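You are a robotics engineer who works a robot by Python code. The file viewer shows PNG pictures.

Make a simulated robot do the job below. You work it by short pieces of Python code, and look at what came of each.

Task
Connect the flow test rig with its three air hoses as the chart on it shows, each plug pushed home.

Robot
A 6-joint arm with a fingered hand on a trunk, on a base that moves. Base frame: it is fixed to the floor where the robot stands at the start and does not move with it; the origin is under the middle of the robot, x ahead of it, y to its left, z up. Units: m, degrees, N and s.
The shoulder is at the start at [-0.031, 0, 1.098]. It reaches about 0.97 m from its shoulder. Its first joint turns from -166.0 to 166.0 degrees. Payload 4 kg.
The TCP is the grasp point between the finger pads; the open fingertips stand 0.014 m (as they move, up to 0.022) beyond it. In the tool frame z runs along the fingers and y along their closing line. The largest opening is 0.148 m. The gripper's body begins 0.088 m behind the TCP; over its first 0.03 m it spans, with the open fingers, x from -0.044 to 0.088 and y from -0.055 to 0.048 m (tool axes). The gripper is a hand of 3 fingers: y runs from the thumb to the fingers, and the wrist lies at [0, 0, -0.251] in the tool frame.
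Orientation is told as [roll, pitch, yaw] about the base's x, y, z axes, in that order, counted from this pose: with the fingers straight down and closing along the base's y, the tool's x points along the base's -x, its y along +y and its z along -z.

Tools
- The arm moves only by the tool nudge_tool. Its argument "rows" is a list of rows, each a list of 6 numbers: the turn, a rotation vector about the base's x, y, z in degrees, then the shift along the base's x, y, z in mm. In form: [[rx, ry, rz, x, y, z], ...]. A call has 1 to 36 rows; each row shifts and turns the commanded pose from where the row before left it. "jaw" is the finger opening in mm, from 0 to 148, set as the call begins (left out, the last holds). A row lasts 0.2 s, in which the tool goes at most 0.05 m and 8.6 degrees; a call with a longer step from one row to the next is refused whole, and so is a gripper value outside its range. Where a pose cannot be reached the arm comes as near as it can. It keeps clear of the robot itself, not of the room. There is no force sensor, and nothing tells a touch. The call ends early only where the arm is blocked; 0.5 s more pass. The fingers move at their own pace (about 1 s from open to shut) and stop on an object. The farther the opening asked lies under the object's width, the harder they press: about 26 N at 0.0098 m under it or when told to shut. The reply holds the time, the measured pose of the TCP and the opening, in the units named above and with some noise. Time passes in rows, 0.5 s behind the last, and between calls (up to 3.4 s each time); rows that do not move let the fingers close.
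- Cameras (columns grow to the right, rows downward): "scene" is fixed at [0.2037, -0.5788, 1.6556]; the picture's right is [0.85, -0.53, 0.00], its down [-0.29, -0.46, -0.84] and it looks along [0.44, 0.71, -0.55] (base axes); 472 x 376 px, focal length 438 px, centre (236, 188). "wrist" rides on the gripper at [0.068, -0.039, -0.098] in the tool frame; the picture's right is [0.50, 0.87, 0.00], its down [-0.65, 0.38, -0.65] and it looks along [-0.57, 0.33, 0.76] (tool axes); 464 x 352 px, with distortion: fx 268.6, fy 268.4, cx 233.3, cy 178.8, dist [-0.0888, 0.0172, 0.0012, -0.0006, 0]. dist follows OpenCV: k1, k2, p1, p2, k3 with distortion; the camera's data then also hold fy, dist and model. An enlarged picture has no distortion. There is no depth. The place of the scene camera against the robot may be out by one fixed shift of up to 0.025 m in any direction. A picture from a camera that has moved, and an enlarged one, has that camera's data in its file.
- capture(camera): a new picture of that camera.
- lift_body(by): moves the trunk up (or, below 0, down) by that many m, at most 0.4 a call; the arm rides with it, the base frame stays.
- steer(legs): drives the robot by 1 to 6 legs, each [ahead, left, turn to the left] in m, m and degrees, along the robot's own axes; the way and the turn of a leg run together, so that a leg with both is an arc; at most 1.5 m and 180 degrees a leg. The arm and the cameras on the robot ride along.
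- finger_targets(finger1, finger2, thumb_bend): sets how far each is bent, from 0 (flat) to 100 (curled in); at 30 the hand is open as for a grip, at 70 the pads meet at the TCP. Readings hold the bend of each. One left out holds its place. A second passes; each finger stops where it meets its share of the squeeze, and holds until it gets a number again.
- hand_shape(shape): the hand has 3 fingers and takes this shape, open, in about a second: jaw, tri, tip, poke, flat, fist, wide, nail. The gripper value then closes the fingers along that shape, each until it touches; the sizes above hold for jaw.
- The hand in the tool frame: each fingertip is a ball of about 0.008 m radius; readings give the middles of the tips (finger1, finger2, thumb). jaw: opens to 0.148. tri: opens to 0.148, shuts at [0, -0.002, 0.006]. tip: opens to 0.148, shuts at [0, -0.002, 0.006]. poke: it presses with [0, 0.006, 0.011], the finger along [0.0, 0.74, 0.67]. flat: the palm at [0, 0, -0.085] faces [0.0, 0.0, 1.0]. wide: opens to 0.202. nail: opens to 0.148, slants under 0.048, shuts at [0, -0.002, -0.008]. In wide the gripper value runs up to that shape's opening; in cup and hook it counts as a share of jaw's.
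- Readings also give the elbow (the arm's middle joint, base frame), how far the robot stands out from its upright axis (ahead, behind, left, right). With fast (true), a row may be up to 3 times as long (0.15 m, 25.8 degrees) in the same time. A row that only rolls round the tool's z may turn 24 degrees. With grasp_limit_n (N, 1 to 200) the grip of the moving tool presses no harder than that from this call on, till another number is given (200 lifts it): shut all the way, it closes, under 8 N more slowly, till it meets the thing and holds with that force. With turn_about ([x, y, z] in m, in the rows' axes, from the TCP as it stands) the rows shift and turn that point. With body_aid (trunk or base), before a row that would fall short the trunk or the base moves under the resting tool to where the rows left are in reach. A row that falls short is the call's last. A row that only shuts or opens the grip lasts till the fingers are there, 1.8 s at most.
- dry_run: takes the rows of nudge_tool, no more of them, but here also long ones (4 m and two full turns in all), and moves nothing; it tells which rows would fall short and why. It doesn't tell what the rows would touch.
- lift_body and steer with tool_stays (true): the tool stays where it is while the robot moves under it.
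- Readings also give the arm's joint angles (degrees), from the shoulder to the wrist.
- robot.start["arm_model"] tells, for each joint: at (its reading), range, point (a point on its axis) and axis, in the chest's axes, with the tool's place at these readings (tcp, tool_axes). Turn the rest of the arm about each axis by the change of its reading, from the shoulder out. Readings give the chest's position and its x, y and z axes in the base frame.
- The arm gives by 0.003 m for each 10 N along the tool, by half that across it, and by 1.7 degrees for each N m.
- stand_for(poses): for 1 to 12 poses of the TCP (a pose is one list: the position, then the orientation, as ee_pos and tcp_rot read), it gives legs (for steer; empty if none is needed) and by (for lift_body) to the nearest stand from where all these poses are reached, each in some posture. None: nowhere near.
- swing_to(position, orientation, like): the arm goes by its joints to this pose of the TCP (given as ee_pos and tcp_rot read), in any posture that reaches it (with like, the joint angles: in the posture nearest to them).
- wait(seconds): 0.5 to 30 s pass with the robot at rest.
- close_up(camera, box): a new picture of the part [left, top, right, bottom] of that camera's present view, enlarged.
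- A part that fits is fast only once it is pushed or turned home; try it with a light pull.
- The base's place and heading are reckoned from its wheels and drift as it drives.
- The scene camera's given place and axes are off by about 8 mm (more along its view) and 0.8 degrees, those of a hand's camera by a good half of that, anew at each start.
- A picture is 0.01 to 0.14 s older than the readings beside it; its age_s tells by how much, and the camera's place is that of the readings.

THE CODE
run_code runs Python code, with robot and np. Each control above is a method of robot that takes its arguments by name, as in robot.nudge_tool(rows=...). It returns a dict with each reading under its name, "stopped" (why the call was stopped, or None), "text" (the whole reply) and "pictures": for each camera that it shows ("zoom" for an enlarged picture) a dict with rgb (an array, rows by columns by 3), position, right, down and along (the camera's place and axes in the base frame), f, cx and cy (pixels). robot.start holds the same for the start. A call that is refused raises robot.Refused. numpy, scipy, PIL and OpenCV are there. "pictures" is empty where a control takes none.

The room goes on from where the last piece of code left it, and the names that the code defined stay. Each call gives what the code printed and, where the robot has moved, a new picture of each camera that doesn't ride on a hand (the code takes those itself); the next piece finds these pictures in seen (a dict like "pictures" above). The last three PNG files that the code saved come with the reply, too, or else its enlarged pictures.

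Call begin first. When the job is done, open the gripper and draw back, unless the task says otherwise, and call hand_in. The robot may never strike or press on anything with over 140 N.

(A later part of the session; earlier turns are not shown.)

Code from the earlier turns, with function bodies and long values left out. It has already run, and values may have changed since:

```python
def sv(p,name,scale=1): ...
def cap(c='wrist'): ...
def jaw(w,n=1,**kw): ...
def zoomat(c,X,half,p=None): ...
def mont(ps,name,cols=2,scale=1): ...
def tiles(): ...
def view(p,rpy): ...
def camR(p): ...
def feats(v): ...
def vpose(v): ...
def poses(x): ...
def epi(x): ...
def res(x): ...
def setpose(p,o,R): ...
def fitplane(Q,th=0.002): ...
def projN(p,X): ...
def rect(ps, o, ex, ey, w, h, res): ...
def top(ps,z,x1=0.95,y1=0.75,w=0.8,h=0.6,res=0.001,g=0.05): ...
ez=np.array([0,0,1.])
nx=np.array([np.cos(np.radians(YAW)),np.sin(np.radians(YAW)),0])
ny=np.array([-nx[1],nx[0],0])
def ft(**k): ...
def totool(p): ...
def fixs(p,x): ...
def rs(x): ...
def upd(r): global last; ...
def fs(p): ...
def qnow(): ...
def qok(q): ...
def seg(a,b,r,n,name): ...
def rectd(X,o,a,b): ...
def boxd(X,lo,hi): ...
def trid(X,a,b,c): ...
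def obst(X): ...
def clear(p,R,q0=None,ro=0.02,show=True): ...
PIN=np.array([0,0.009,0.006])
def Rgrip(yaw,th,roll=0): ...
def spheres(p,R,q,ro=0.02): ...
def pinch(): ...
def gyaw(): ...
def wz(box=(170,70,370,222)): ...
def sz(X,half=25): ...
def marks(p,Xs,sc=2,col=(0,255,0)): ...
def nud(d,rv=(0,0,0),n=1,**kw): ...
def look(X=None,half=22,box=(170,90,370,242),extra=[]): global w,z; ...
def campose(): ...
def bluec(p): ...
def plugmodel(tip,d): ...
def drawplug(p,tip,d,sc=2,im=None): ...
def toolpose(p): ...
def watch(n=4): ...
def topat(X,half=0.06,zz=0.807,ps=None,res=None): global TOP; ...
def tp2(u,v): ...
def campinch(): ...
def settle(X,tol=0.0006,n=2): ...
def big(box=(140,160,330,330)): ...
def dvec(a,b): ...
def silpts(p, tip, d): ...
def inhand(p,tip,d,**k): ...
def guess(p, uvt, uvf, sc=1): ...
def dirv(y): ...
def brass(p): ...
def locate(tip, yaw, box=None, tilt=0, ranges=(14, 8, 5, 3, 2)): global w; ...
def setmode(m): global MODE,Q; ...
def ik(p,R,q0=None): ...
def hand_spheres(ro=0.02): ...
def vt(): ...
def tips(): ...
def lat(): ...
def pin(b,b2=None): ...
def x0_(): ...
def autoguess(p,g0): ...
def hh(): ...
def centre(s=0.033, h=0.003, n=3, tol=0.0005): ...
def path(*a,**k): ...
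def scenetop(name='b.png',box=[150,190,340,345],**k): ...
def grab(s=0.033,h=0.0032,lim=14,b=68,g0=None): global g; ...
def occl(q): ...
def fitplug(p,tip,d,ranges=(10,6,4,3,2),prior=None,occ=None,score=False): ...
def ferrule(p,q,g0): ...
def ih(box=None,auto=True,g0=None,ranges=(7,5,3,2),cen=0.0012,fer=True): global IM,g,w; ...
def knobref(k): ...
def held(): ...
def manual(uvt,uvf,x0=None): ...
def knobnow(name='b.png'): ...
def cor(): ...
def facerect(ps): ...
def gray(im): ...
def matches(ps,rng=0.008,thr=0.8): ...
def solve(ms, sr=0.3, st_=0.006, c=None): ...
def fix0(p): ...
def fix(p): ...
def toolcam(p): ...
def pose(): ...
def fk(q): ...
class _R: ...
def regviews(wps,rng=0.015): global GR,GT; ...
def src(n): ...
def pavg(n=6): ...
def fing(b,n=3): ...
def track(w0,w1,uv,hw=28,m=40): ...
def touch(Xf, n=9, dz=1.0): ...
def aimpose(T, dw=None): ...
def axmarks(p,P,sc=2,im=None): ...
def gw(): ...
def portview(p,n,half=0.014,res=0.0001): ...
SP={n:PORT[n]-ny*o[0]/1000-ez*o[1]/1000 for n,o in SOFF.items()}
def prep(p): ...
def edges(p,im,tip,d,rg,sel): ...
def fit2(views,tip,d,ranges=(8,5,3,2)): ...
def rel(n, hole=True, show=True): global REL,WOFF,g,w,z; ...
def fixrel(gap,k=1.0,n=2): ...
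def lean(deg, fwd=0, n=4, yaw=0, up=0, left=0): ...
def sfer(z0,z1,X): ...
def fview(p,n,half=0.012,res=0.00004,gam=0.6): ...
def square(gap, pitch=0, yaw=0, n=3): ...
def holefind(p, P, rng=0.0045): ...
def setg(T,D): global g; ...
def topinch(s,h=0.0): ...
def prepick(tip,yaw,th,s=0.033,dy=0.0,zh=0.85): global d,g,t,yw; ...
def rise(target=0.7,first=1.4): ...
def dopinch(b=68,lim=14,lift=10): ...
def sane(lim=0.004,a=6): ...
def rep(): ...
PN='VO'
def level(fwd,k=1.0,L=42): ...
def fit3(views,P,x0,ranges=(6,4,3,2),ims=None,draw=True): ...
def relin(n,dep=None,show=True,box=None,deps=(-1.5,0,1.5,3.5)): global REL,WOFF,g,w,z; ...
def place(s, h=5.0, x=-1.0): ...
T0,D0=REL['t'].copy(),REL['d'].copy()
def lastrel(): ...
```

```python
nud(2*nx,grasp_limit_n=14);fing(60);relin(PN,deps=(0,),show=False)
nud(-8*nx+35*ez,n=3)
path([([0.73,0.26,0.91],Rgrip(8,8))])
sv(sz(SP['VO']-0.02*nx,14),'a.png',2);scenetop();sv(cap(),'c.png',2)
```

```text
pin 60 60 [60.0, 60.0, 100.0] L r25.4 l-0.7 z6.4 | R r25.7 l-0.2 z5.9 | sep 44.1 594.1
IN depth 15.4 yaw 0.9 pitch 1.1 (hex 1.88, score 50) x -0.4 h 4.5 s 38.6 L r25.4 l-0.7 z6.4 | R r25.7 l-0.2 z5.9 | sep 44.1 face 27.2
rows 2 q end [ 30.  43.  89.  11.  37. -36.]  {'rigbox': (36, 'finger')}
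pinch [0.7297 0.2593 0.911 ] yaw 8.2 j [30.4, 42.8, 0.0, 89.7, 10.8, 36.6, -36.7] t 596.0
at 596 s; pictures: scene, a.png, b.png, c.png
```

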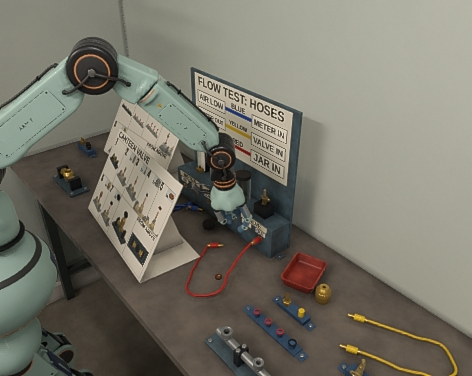

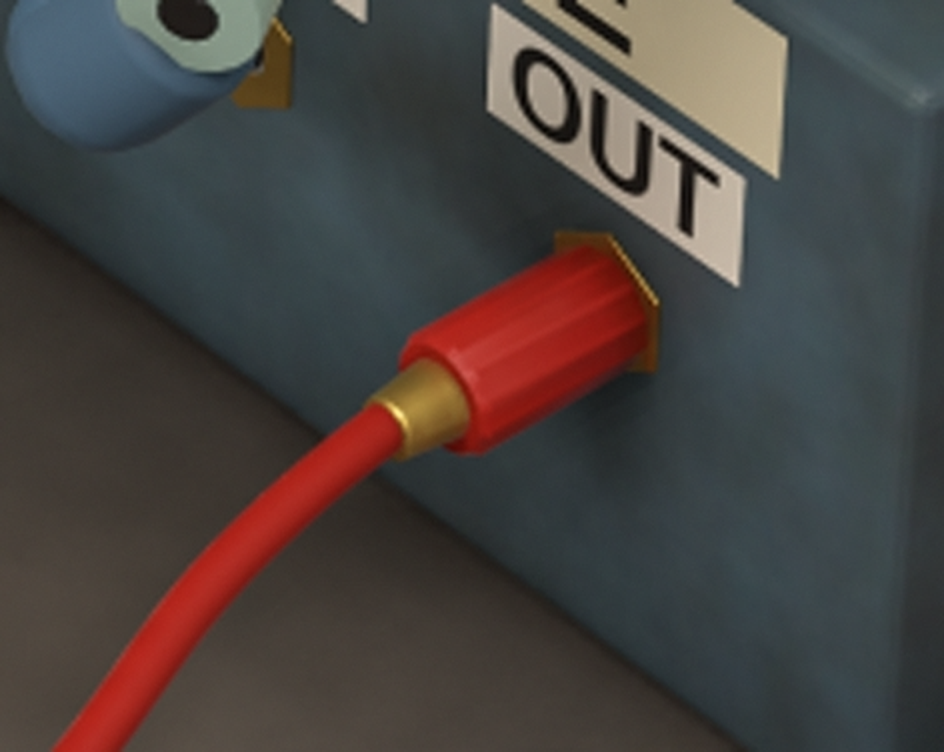

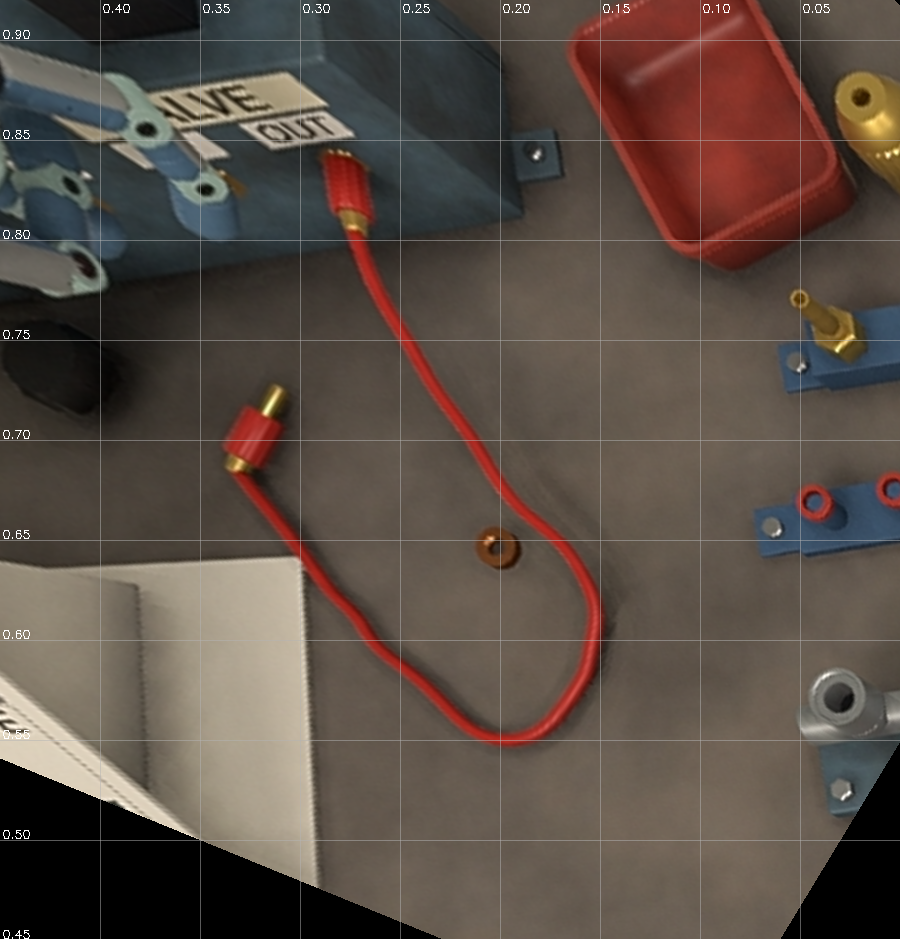

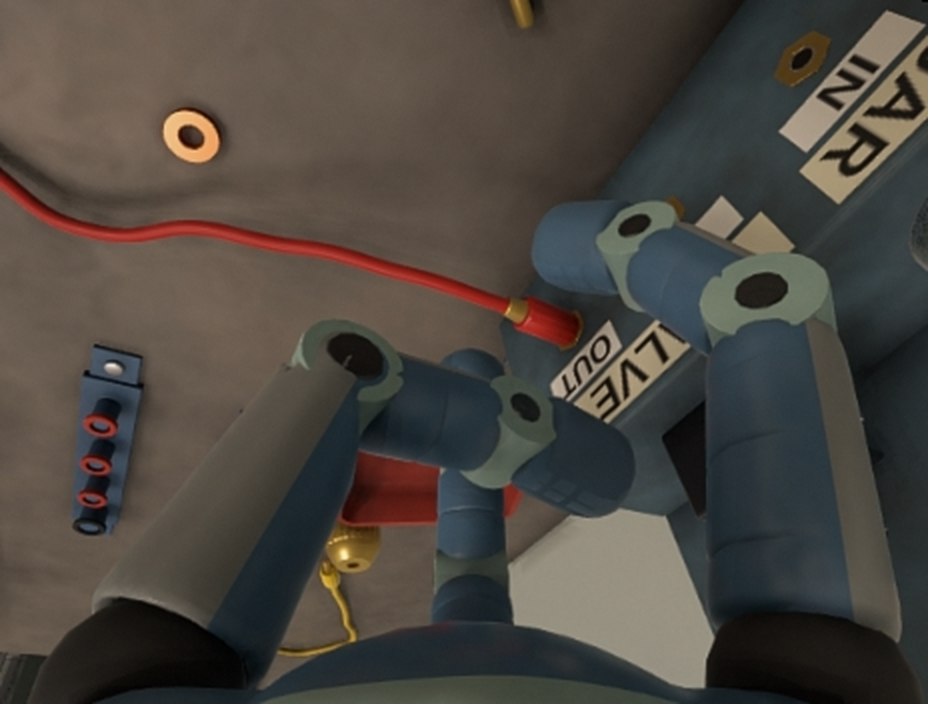

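```python
def chk(X,yaw,th):
    R=Rgrip(yaw,th);print((np.round(X,3),yaw,th),end=' ');clear(np.array(X)-R@PIN,R,ro=0.021)
for th in (4,7,10,13): chk([0.695,0.326,0.81],-30,th)
for th in (8,12,16,20): chk(SP['JI']-0.028*nx,8.7,th)
for th in (8,12,16): chk(SP['JI']-0.045*nx,8.7,th)
```

```text
(array([0.695, 0.326, 0.81 ]), -30, 4) q [22. 50. 96.  2. 25. 17.] ok {'card': (21, 'fore'), 'rib': (40, 'thumb'), 'rigbox': (46, 'finger'), 'table': (3, 'tip')}
(array([0.695, 0.326, 0.81 ]), -30, 7) q [21. 49. 99. -1. 21. 20.] ok {'card': (13, 'wrist'), 'rib': (35, 'thumb'), 'rigbox': (48, 'finger'), 'table': (3, 'tip')}
(array([0.695, 0.326, 0.81 ]), -30, 10) q [ 21.  48. 102.  -5.  16.  25.] ok {'card': (4, 'wrist'), 'rib': (30, 'thumb'), 'rigbox': (50, 'finger'), 'table': (3, 'tip')}
(array([0.695, 0.326, 0.81 ]), -30, 13) q [ 20.  48. 105. -14.  11.  33.] ok {'card': (-3, 'wrist'), 'rib': (24, 'thumb'), 'rigbox': (52, 'finger'), 'table': (3, 'tip')}
(array([0.759, 0.353, 0.847]), 8.7, 8) q [ 20.  50.  88.   9.  31. -26.] ok {'rigbox': (4, 'thumb'), 'shelf': (22, 'thumb'), 'table': (40, 'tip')}
(array([0.759, 0.353, 0.847]), 8.7, 12) q [ 21.  48.  92.  14.  25. -31.] ok {'card': (51, 'wrist'), 'rib': (60, 'cam'), 'rigbox': (7, 'thumb'), 'shelf': (25, 'thumb'), 'table': (40, 'tip')}
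(array([0.759, 0.353, 0.847]), 8.7, 16) q [ 21.  47.  95.  23.  19. -41.] ok {'card': (30, 'wrist'), 'rib': (52, 'cam'), 'rigbox': (10, 'thumb'), 'shelf': (28, 'thumb'), 'table': (40, 'tip')}
(array([0.759, 0.353, 0.847]), 8.7, 20) q [ 22.  47.  99.  39.  14. -57.] ok {'card': (6, 'wrist'), 'rib': (45, 'cam'), 'rigbox': (13, 'finger'), 'shelf': (31, 'finger'), 'table': (40, 'tip')}
(array([0.742, 0.351, 0.847]), 8.7, 8) q [ 21.  48.  92.   9.  28. -27.] ok {'card': (55, 'wrist'), 'rib': (52, 'cam'), 'rigbox': (21, 'thumb'), 'shelf': (39, 'thumb'), 'table': (40, 'tip')}
(array([0.742, 0.351, 0.847]), 8.7, 12) q [ 21.  47.  96.  16.  22. -34.] ok {'card': (35, 'wrist'), 'rib': (44, 'cam'), 'rigbox': (24, 'thumb'), 'shelf': (42, 'thumb'), 'table': (40, 'tip')}
(array([0.742, 0.351, 0.847]), 8.7, 16) q [ 22.  46.  99.  26.  17. -45.] ok {'card': (13, 'wrist'), 'rib': (36, 'cam'), 'rigbox': (27, 'thumb'), 'shelf': (45, 'thumb'), 'table': (40, 'tip')}
at 596 s; pictures: none, as the robot has not moved
```

```python
path([([0.71,0.30,0.90],Rgrip(-15,7)),([0.696,0.325,0.87],Rgrip(-30,7))])
lost=prepick([0.724,0.309,0.807],-30,7,s=0.034,dy=2)
sv({'rgb':IM},'a.png');sv(sz(pinch(),18),'b.png',2)
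```

```text
rows 7 q end [ 21.  42. 101.  -1.  26.  19.]  {'card': (30, 'neck')}
pinch [0.6942 0.326  0.8705] yaw -30.1 j [21.5, 41.5, 0.0, 101.2, -1.1, 25.9, 19.7] t 597.8
tip [0.7229 0.3097 0.8095] yaw -28.0 tilt 0.4 e 40.72
pin 63 63 [63.0, 63.0, 100.0] L r20.8 l0.5 z5.1 | R r20.3 l-0.8 z5.3 | sep 36.3 598.6
rows 4 q end [ 22.  46. 101.   0.  22.  14.]  {'card': (14, 'wrist'), 'rib': (38, 'thumb'), 'table': (23, 'tip')}
pinch [0.694  0.3243 0.83  ] yaw -26.2 j [21.7, 46.4, 0.0, 100.4, 0.1, 21.7, 14.6] t 599.9
tip [0.7212 0.3077 0.8068] yaw -30.5 tilt -1.0 e 6.33
rows 2 q end [ 21.  48. 100.  -0.  21.  18.]  {'card': (10, 'wrist'), 'rib': (35, 'thumb'), 'table': (10, 'tip')}
pinch [0.6922 0.3257 0.8156] yaw -28.6 j [21.4, 48.0, 0.0, 99.9, -0.5, 21.0, 17.8] t 600.6
tip [-0.5 42.3 19.6] yaw -0.0 th 7.3 from tip 34.7 axis-pin [-0.5 -1.2  9.2] score 41
   err [ 0.3 -0.7 -1.7]
tip [ 0.6 41.8 17.7] yaw 0.1 th 7.1 from tip 34.0 axis-pin [ 0.6 -0.9  7.5] score 40
   err [0.2 0.8 0.2]
  step 0 moved 1.16 side -0.10 sc 1.00 [0.6924 0.3257 0.8121]
  step 1 moved 0.71 side -0.36 sc 0.99 [0.6923 0.326  0.8133]
  step 2 moved 1.05 side 0.01 sc 1.00 [0.6922 0.3268 0.8104]
  step 3 moved 0.95 side 0.05 sc 0.99 [0.6933 0.3263 0.8107]
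  step 4 moved 0.80 side 0.21 sc 1.00 [0.6941 0.327  0.8093]
  step 5 moved 0.06 side 0.13 sc 0.99 [0.6942 0.327  0.8091]
tip [-0.1 42.8 13. ] yaw 1.1 th 5.7 from tip 34.3 axis-pin [-0.8 -0.3  3.6] score 40
h 4.4 s 33.6 L r20.8 l0.5 z5.1 | R r20.3 l-0.8 z5.3 | sep 36.3
at 605 s; pictures: scene, a.png, b.png
```

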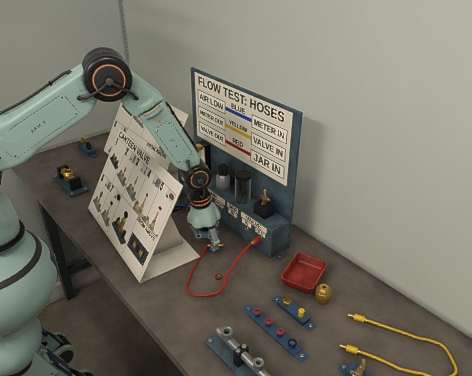

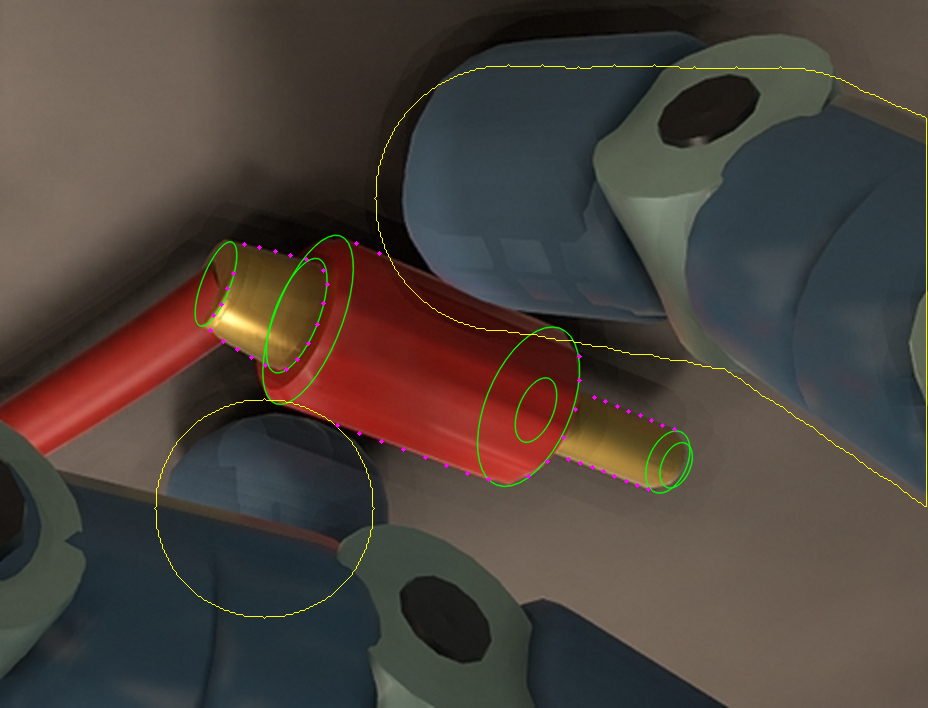

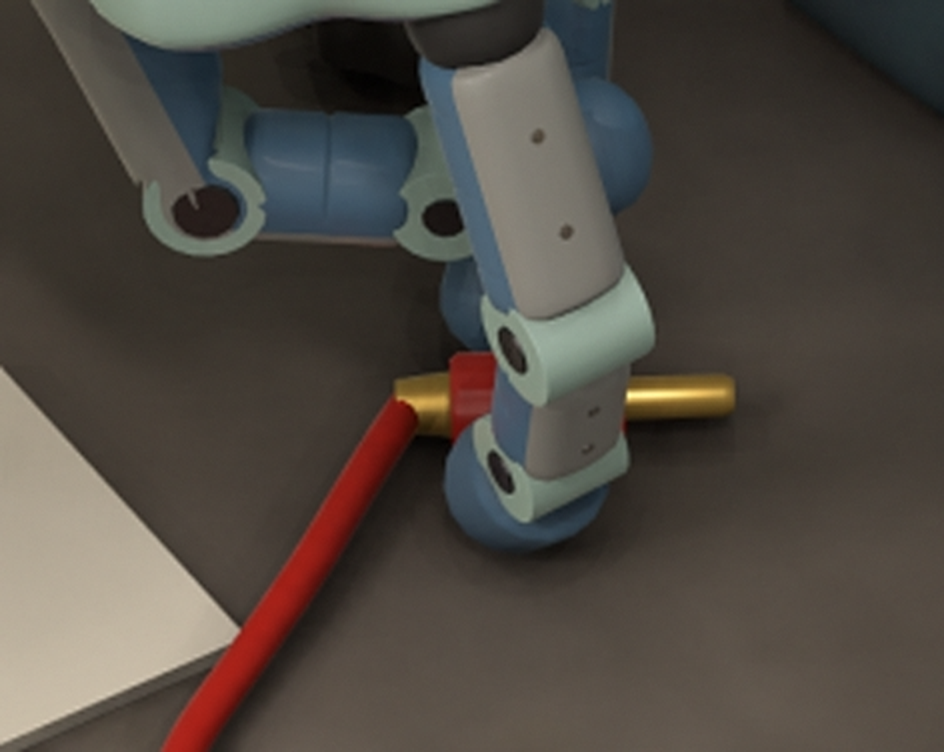

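```python
rise(0.6,1.5);dopinch()
```

```text
risen -0.09
  risen 1.04
  risen 0.04
  risen 1.07
pin 65.5 65.5 [65.0, 65.0, 100.0] L r17.2 l-0.6 z5.3 | R r17.4 l-0.3 z5.3 | sep 29.8 608.3
tip [-1.  42.5 14.8] yaw -0.9 th 6.8 from tip 34.3 axis-pin [-0.5 -0.6  4.8] score 35
    h 5.5 s 34.6
pin 68 68 [66.0, 66.0, 100.0] L r13.6 l0.9 z9.0 | R r14.6 l-1.1 z7.6 | sep 25.4 609.4
   609.9 L r13.6 l0.9 z9.0 | R r13.9 l-0.3 z8.4 | sep 24.4 [66.0, 66.0, 100.0]
tip [-0.2 41.  15.9] yaw -0.0 th 6.8 from tip 33.0 axis-pin [-0.2 -0.7  6.1] score 29
    h 3.1 s 35.3
   611.3 L r13.6 l0.9 z9.0 | R r13.6 l0.7 z8.8 | sep 23.6 [66.0, 66.0, 100.0]
tip [ 0.5 40.6 16. ] yaw 0.3 th 7.1 from tip 32.6 axis-pin [ 0.3 -0.7  6. ] score 26
    h 2.8 s 34.5 [0.6931 0.3249 0.8203]
at 611 s; pictures: scene, a.png
```

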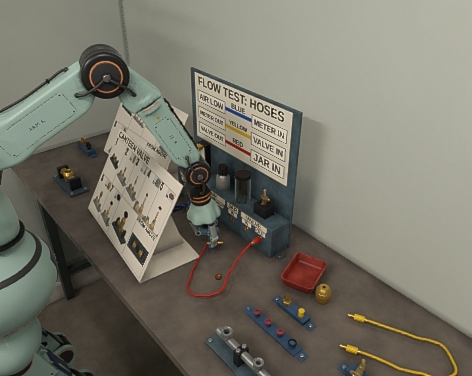

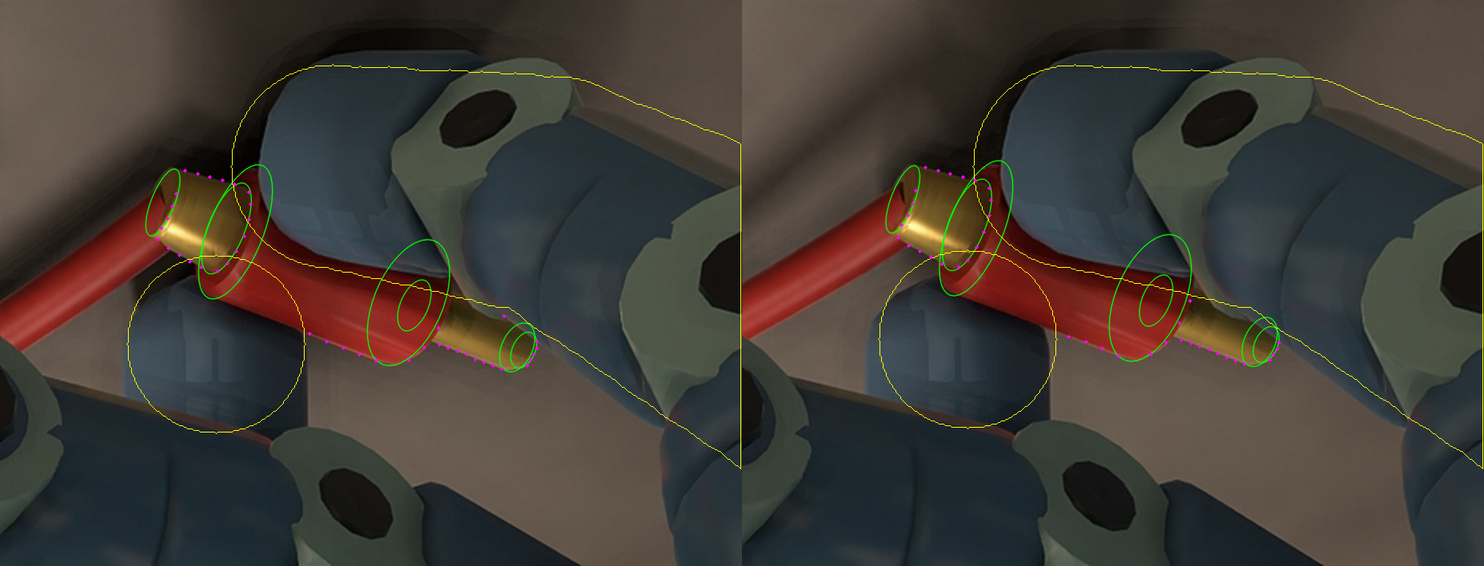

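```python
PN='JI'
path([([0.694,0.325,0.856],Rgrip(-20,7)),([0.715,0.337,0.856],Rgrip(8,8))],step=0.008,astep=4);watch(1);ih();print(hh())
sv({'rgb':IM},'a.png');scenetop()
```

```text
rows 13 q end [ 23.  45.  98.  11.  26. -30.]  {'card': (14, 'wrist'), 'rib': (25, 'cam'), 'table': (20, 'tip')}
pinch [0.715  0.3363 0.8577] yaw 7.8 j [22.9, 44.7, 0.0, 97.5, 11.3, 26.4, -30.4] t 614.2
   614.7 L r13.6 l0.9 z9.0 | R r13.6 l0.7 z8.8 | sep 23.6 [66.0, 66.0, 100.0]
tip [ 1.3 41.5 15.6] yaw 2.9 th 4.3 from tip 33.1 axis-pin [-0.3 -0.5  7.2] score 22
h 4.1 s 35.2
at 615 s; pictures: scene, a.png, b.png
```

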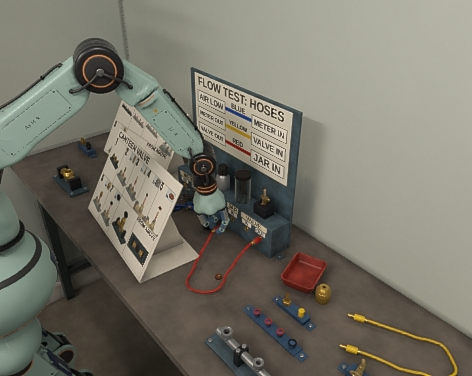

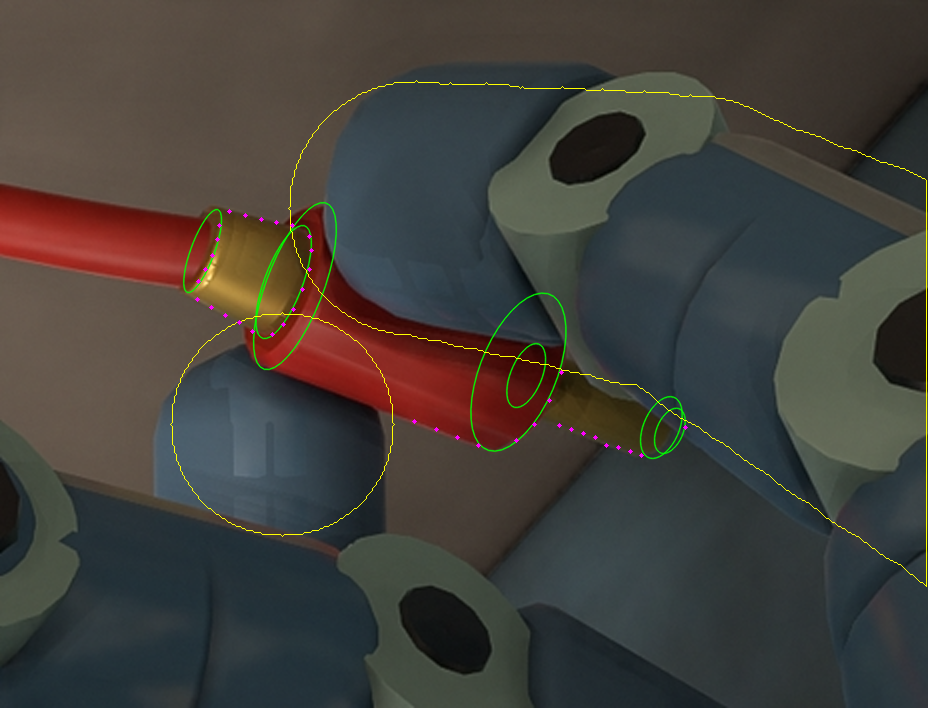

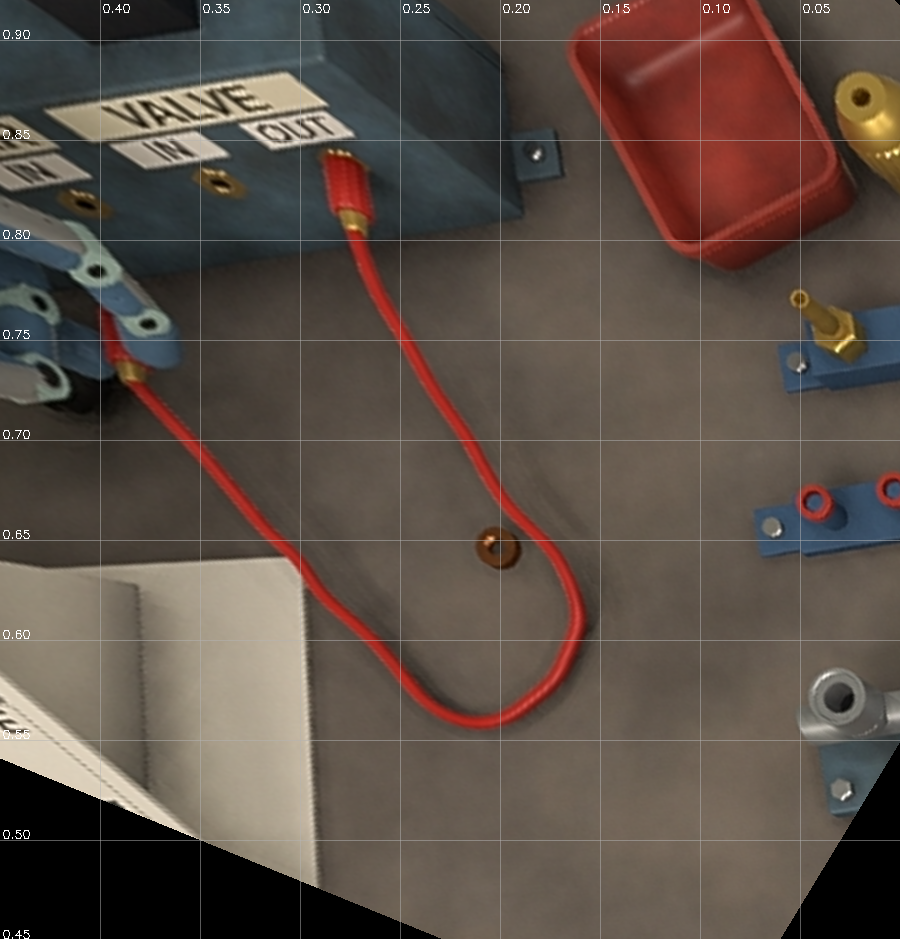

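```python
X,R,a=aimpose(SP[PN]-0.012*nx,nx+0.05*ez);print(X,a)
path([(X,R)],step=0.006,astep=2);WOFF=np.array([0.0005,0.0005,0.0]);rel(PN,show=False);sane(0.005,8)
square(0.004,pitch=3,n=3);rel(PN);sane()
```

```text
[0.742  0.351  0.8527] [5.8276 7.1332]
rows 6 q end [ 20.  48.  91.   8.  30. -22.]  {'rib': (36, 'cam'), 'rigbox': (21, 'thumb'), 'shelf': (39, 'thumb')}
pinch [0.7422 0.353  0.8518] yaw 6.1 j [20.5, 47.7, 0.0, 91.1, 8.1, 29.9, -23.4] t 616.4
tip [ 0.5 40.8 16.3] yaw 1.1 th 6.5 from tip 32.8 axis-pin [-0.1 -0.7  6.6] score 25
hole score 1.27 WOFF [1.  1.5 0.3]
REL gap 10.5 left -0.2 up -2.5 yaw -1.1 pitch 1.5 score 47 h 5.6 s 35.8 L r13.6 l0.9 z9.0 | R r13.6 l0.7 z8.8 | sep 23.6
tip [ 0.9 40.7 15.8] yaw 1.1 th 6.5 from tip 32.6 axis-pin [ 0.2 -0.7  6.1] score 25
hole score 1.12 WOFF [0.5 0.7 0.2]
REL gap 4.2 left -0.3 up -0.6 yaw -0.2 pitch 2.8 score 48 h 5.7 s 35.8 L r13.6 l0.9 z9.0 | R r13.6 l0.7 z8.8 | sep 23.6
at 617 s; pictures: scene, a.png, b.png
```

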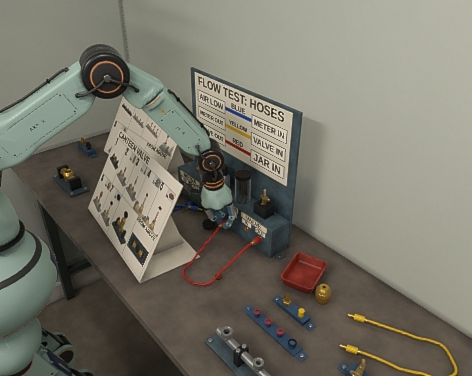

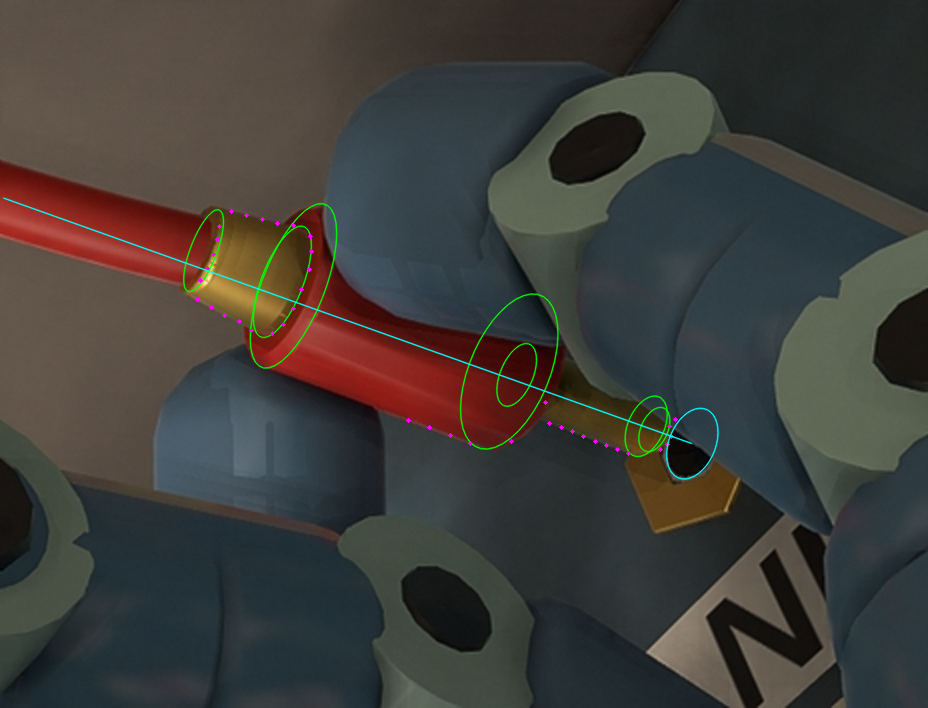

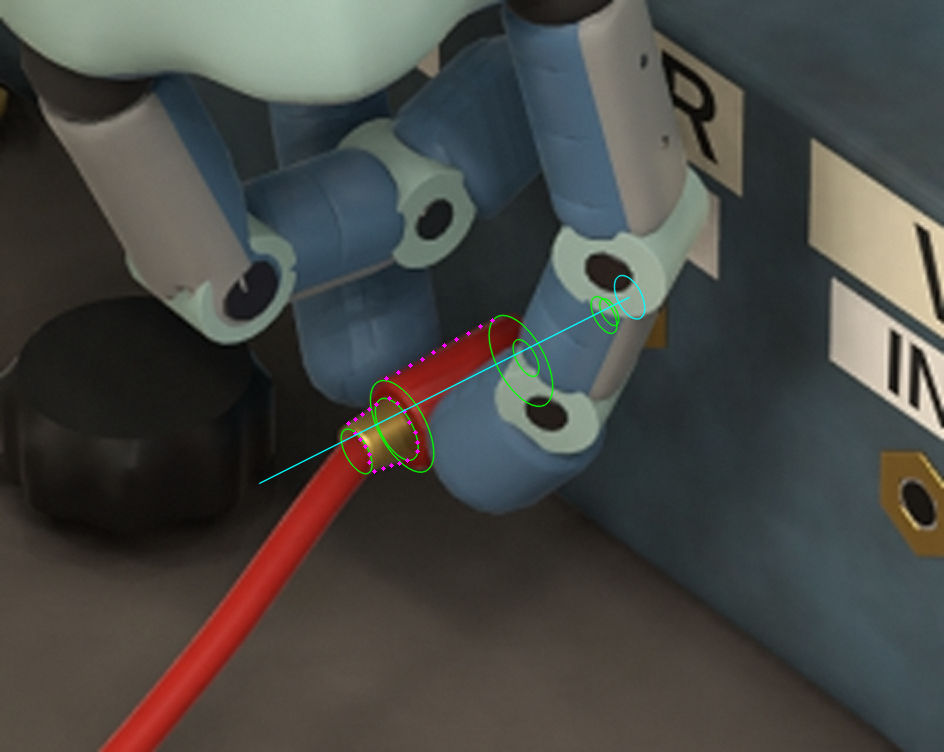

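```python
square(0.0012,pitch=2.5,n=2);rel(PN,show=False);sane()
fixrel(-0.0065,n=3);relin(PN,4.0,deps=(-1,0.5,2));lastrel();scenetop('c.png')
```

```text
tip [ 0.6 40.8 16.1] yaw 1.1 th 6.6 from tip 32.7 axis-pin [ 0.  -0.7  6.4] score 27
hole score 1.13 WOFF [ 0.3 -0.8  0.7]
REL gap 1.0 left -0.3 up -0.1 yaw 0.1 pitch 2.4 score 49 h 5.0 s 35.5 L r13.6 l0.9 z9.0 | R r13.6 l0.7 z8.8 | sep 23.6
IN depth 3.9 yaw 0.2 pitch 2.1 (hex 1.26, score 41) x -1.9 h 6.1 s 35.7 L r13.6 l2.6 z8.2 | R r12.6 l-0.9 z7.5 | sep 24.5 face 28.4
      off left 0.4 up 0.1 ferrule off [ 0.3 -1.4]
at 619 s; pictures: scene, a.png, b.png, c.png
```

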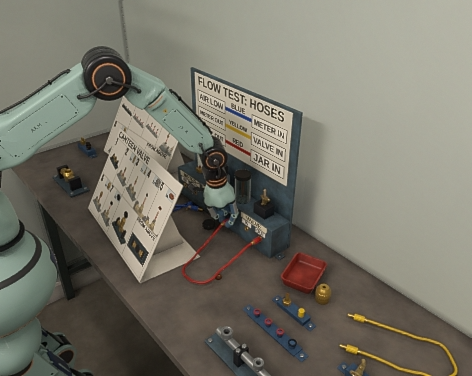

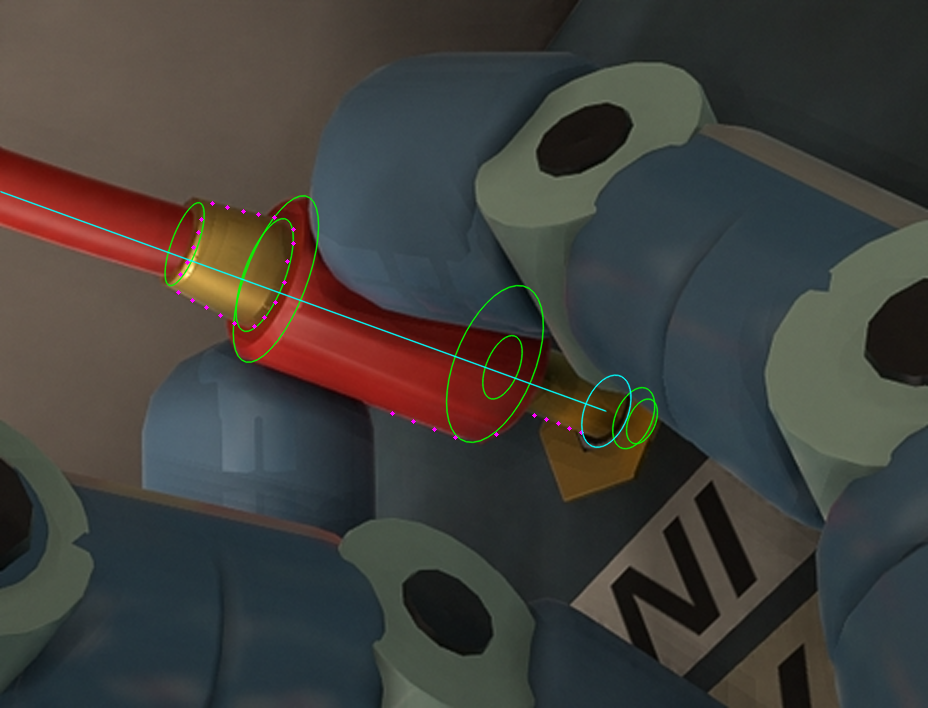

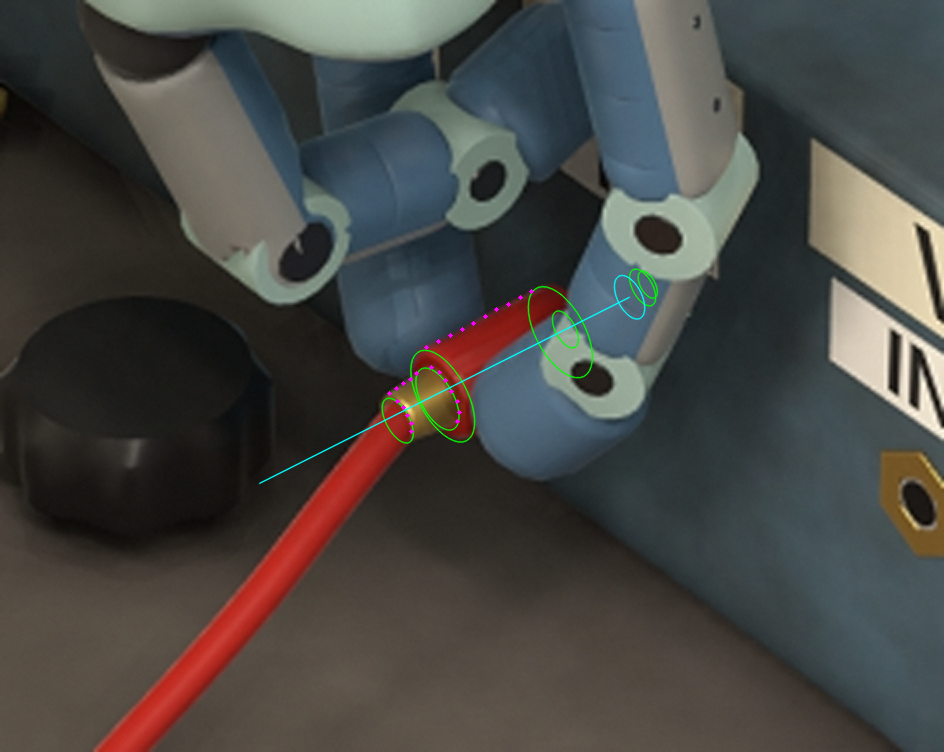

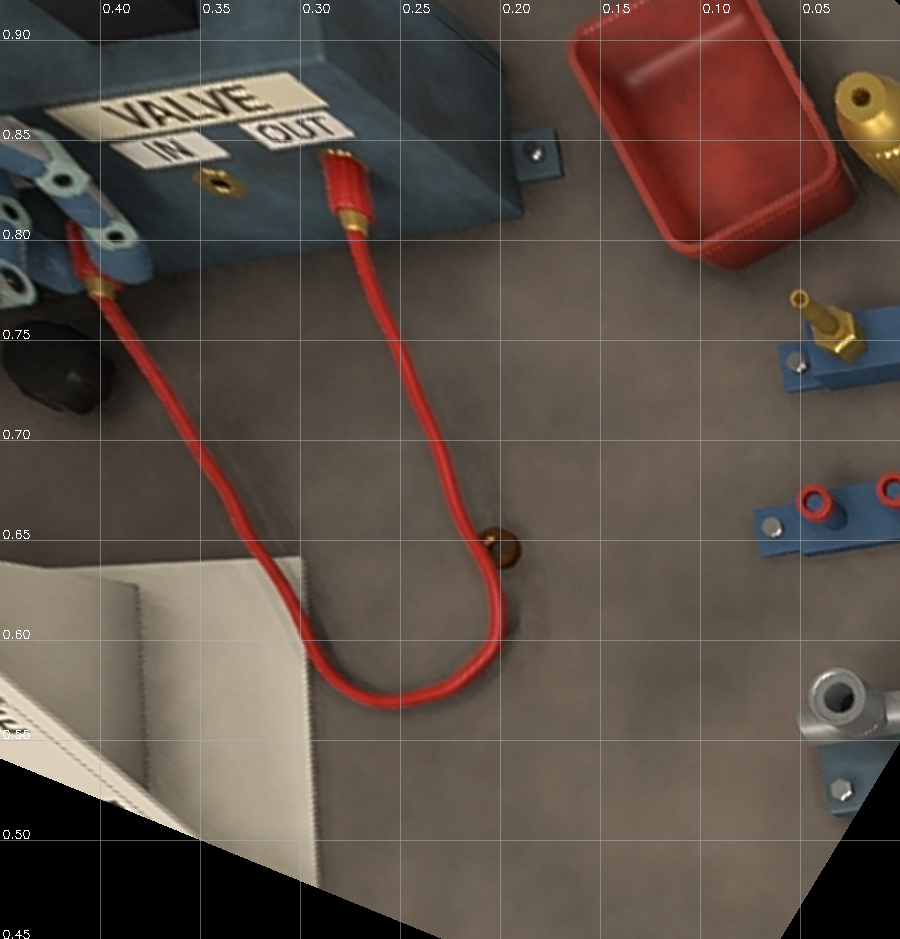

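```python
def handover(th=14,extra=2.0):
    global T0,D0
    if extra: nud(extra*nx)
    T0=REL['t'].copy();D0=nx+0.11*ez;D0/=np.linalg.norm(D0);T0=SP[PN]+0.0043*D0
    nud(-(extra+1.5)*nx);pin(62);nud(-7*nx,n=2)
    path([(T0-WOFF-0.047*D0+[0,0,0.005],Rgrip(8.7,th))],step=0.005,astep=3)
    setg(T0,D0);rel(PN)
handover()
```

```text
pin 62 62 [62.0, 62.0, 100.0] L r22.7 l0.9 z6.3 | R r22.5 l0.5 z6.1 | sep 39.3 621.3
rows 2 q end [ 22.  47.  97.  20.  20. -38.]  {'card': (27, 'wrist'), 'rigbox': (23, 'thumb')}
pinch [0.7441 0.3495 0.8475] yaw 8.6 j [21.9, 46.6, 0.0, 96.6, 20.4, 20.4, -38.6] t 622.9
tip [ 2.6 55.4 17.2] yaw 2.3 th 7.6 from tip 47.6 axis-pin [ 0.7 -0.7  4.9] score 42
hole score 2.11 WOFF [-0.5  0.2 -0.7]
REL gap -4.3 left 0.7 up 0.6 yaw 1.2 pitch 4.5 score 58 h 3.9 s 45.3 L r22.7 l0.9 z6.3 | R r22.5 l-0.2 z6.6 | sep 39.7
at 623 s; pictures: scene, a.png, b.png
```

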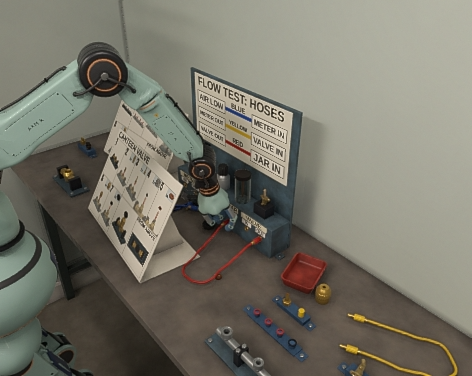

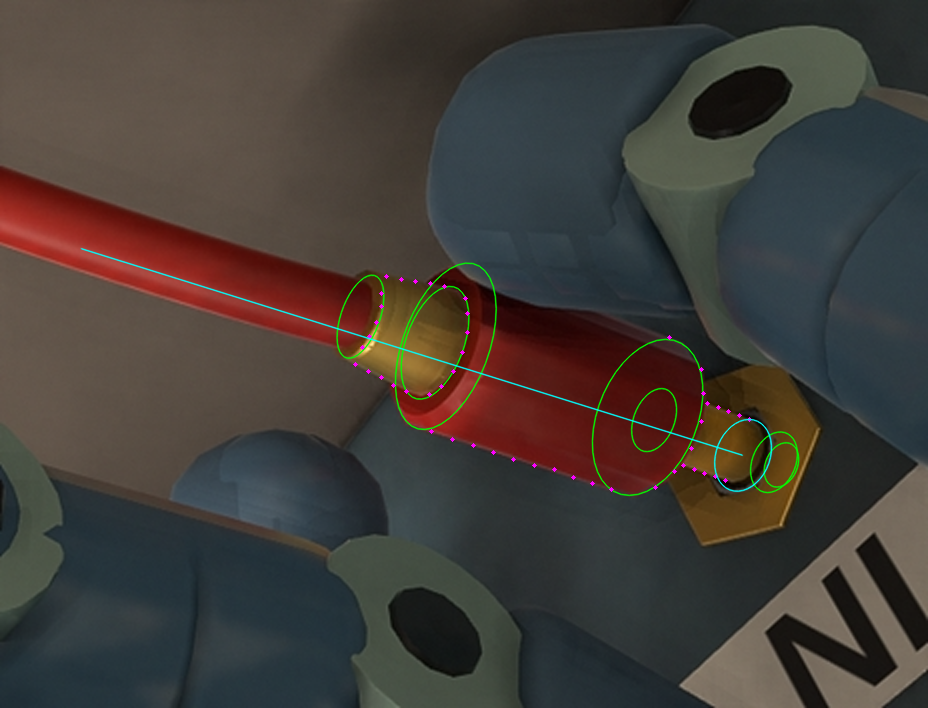

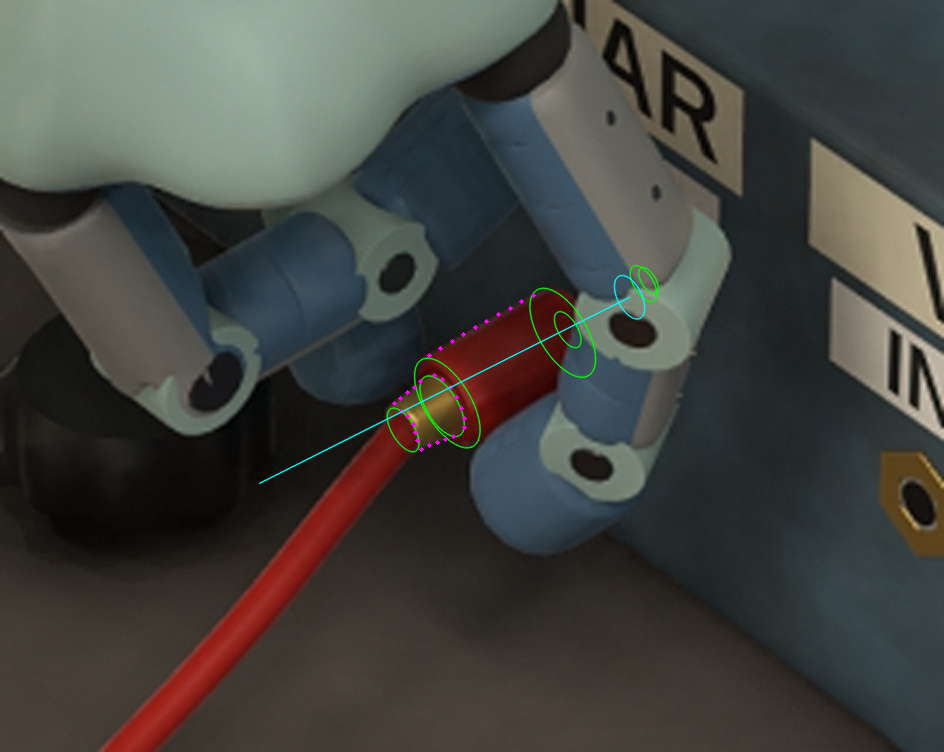

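```python
def sep(): return np.linalg.norm(vt()[0]-vt()[1])*1e3
def stage1():
    place(0.047,3.6,x=-1.2);pin(66);nud([0,0,0],grasp_limit_n=40);pin(68.3);relin(PN,deps=(0,),show=False);lastrel()
    for k in range(5):
        fo=((REL['t']-0.045*REL['d'])-SP[PN])@np.c_[ny,ez]*1e3
        nud(2.5*nx+np.clip(-0.7*(fo[1]+0.7),-1,2)*ez+np.clip(-0.6*fo[0],-1,1)*ny,n=2);relin(PN,deps=(0,2,4.5));lastrel()
        if -REL['gap']>0.009 or sep()>24.5 or abs(REL['pitch'])>7:break
stage1()
```

```text
move [-0.1  2.4 -0.5]
pin 66 66 [66.0, 66.0, 100.0] L r16.1 l-0.2 z6.5 | R r14.7 l-0.6 z6.3 | sep 26.8 624.4
pin 68.3 68.3 [68.0, 67.0, 100.0] L r12.0 l0.5 z5.5 | R r12.6 l-0.1 z6.0 | sep 21.6 626.0
IN depth 4.5 yaw 2.2 pitch 5.5 (hex 0.97, score 38) x -2.0 h 4.7 s 50.1 L r12.0 l0.5 z5.5 | R r12.6 l-0.1 z6.0 | sep 21.6 face 42.8
      off left 0.6 up 0.4 ferrule off [-1.1 -3.7]
IN depth 4.7 yaw -1.2 pitch 2.8 (hex 1.13, score 38) x -0.6 h 2.8 s 49.1 L r11.8 l0.7 z5.4 | R r10.2 l-0.7 z6.3 | sep 19.8 face 40.5
      off left 0.6 up 0.2 ferrule off [ 1.5 -1.9]
IN depth 5.0 yaw 0.2 pitch 1.0 (hex 1.02, score 38) x -1.0 h 4.0 s 49.0 L r11.5 l1.2 z4.0 | R r8.5 l-1.8 z4.2 | sep 19.0 face 38.4
      off left 0.6 up 0.5 ferrule off [ 0.4 -0.3]
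IN depth 7.3 yaw -0.2 pitch 2.0 (hex 1.04, score 34) x -1.5 h 4.2 s 49.4 L r10.5 l2.8 z4.6 | R r8.5 l-1.8 z4.2 | sep 18.8 face 35.8
      off left 0.5 up 0.3 ferrule off [ 0.6 -1.2]
IN depth 8.7 yaw 0.8 pitch 2.6 (hex 1.02, score 34) x -1.7 h 4.5 s 49.4 L r10.5 l2.8 z4.6 | R r8.5 l-1.8 z4.2 | sep 18.8 face 34.5
      off left 0.8 up 0.7 ferrule off [ 0.2 -1.1]
IN depth 9.8 yaw 0.0 pitch 1.7 (hex 0.94, score 29) x -1.0 h 3.5 s 48.1 L r9.8 l2.8 z4.3 | R r8.3 l-3.0 z5.2 | sep 18.6 face 31.3
      off left 0.4 up 0.4 ferrule off [ 0.4 -0.8]
at 630 s; pictures: scene, a.png, b.png
```

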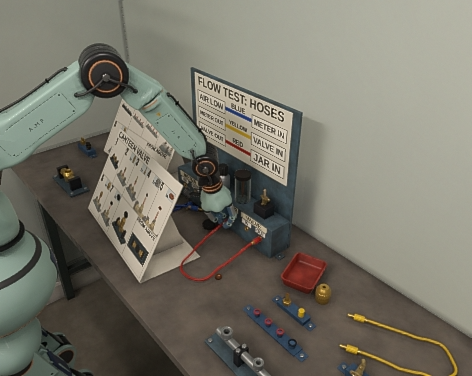

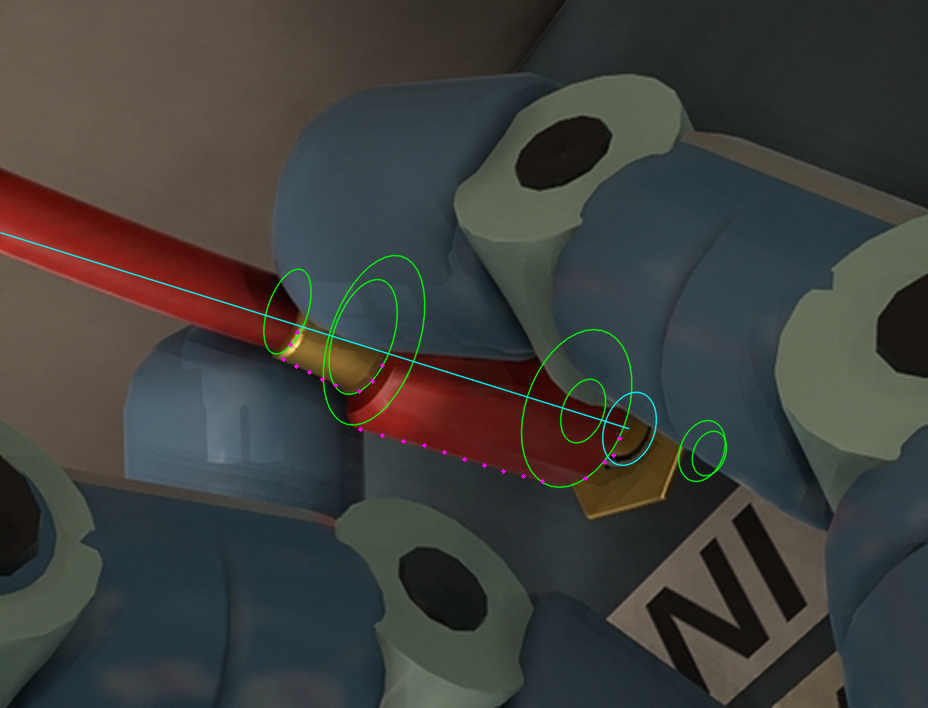

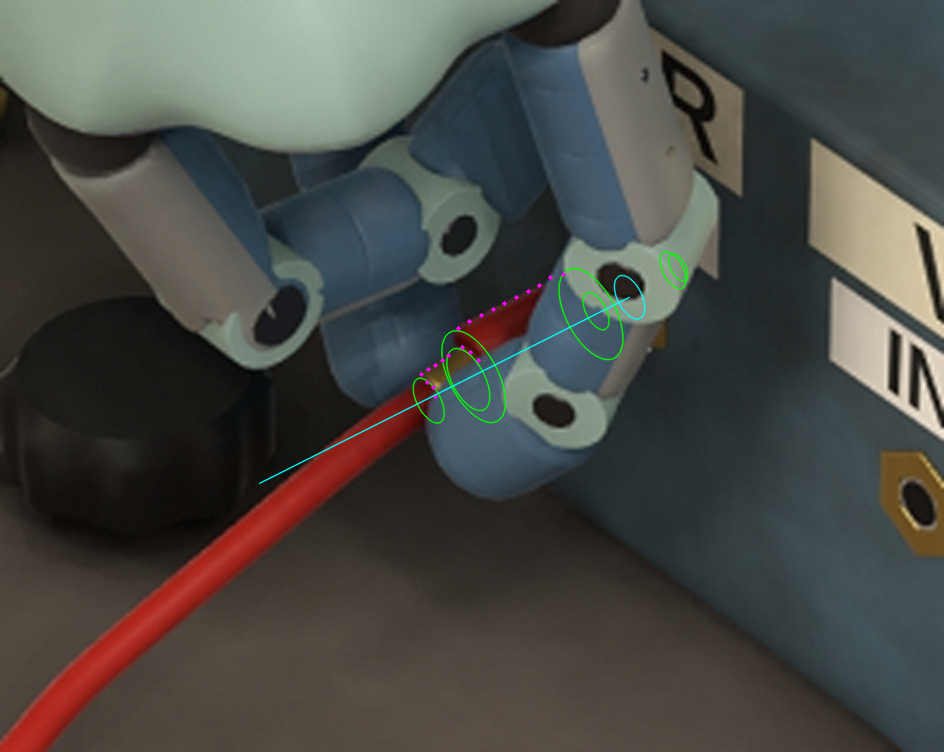

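```python
def stage2(n=6,tight=True):
    if tight: pin(70.5);relin(PN,deps=(0,2.5,5.5),show=False);lastrel()
    for k in range(n):
        fo=((REL['t']-0.045*REL['d'])-SP[PN])@np.c_[ny,ez]*1e3
        nud(1.8*nx+np.clip(-0.5*(fo[1]+0.8),-0.6,0.9)*ez+np.clip(-0.5*(fo[0]-0.3),-0.6,0.6)*ny);relin(PN,deps=(0,1.5,3.2,5));lastrel()
        if -REL['gap']>0.0148 or sep()>24 or abs(REL['pitch'])>6:break
stage2()
```

```text
pin 70.5 70.5 [68.0, 68.0, 100.0] L r9.6 l0.4 z8.4 | R r9.7 l-1.1 z7.7 | sep 17.4 630.7
IN depth 10.7 yaw 1.1 pitch 4.8 (hex 0.71, score 24) x -1.4 h 4.4 s 47.4 L r9.6 l0.4 z8.4 | R r9.7 l-1.1 z7.7 | sep 17.4 face 32.8
      off left 0.2 up 0.2 ferrule off [-0.6 -3.1]
IN depth 10.8 yaw 0.6 pitch 4.5 (hex 0.76, score 24) x -1.5 h 4.3 s 47.0 L r9.6 l0.4 z8.4 | R r9.7 l-1.1 z7.7 | sep 17.4 face 32.2
      off left 0.3 up 0.5 ferrule off [-0.1 -2.6]
IN depth 11.9 yaw 0.5 pitch 3.5 (hex 0.78, score 25) x -1.3 h 4.9 s 46.8 L r9.3 l0.6 z6.7 | R r9.7 l-1.1 z7.7 | sep 17.3 face 30.5
      off left 0.2 up 0.1 ferrule off [-0.2 -2.3]
IN depth 14.9 yaw 0.3 pitch 2.0 (hex 0.77, score 25) x -1.3 h 4.3 s 47.6 L r8.1 l0.9 z7.5 | R r8.5 l-1.8 z7.2 | sep 15.8 face 27.4
      off left 0.2 up 0.2 ferrule off [-0.  -1.1]
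at 632 s; pictures: scene, a.png, b.png
```

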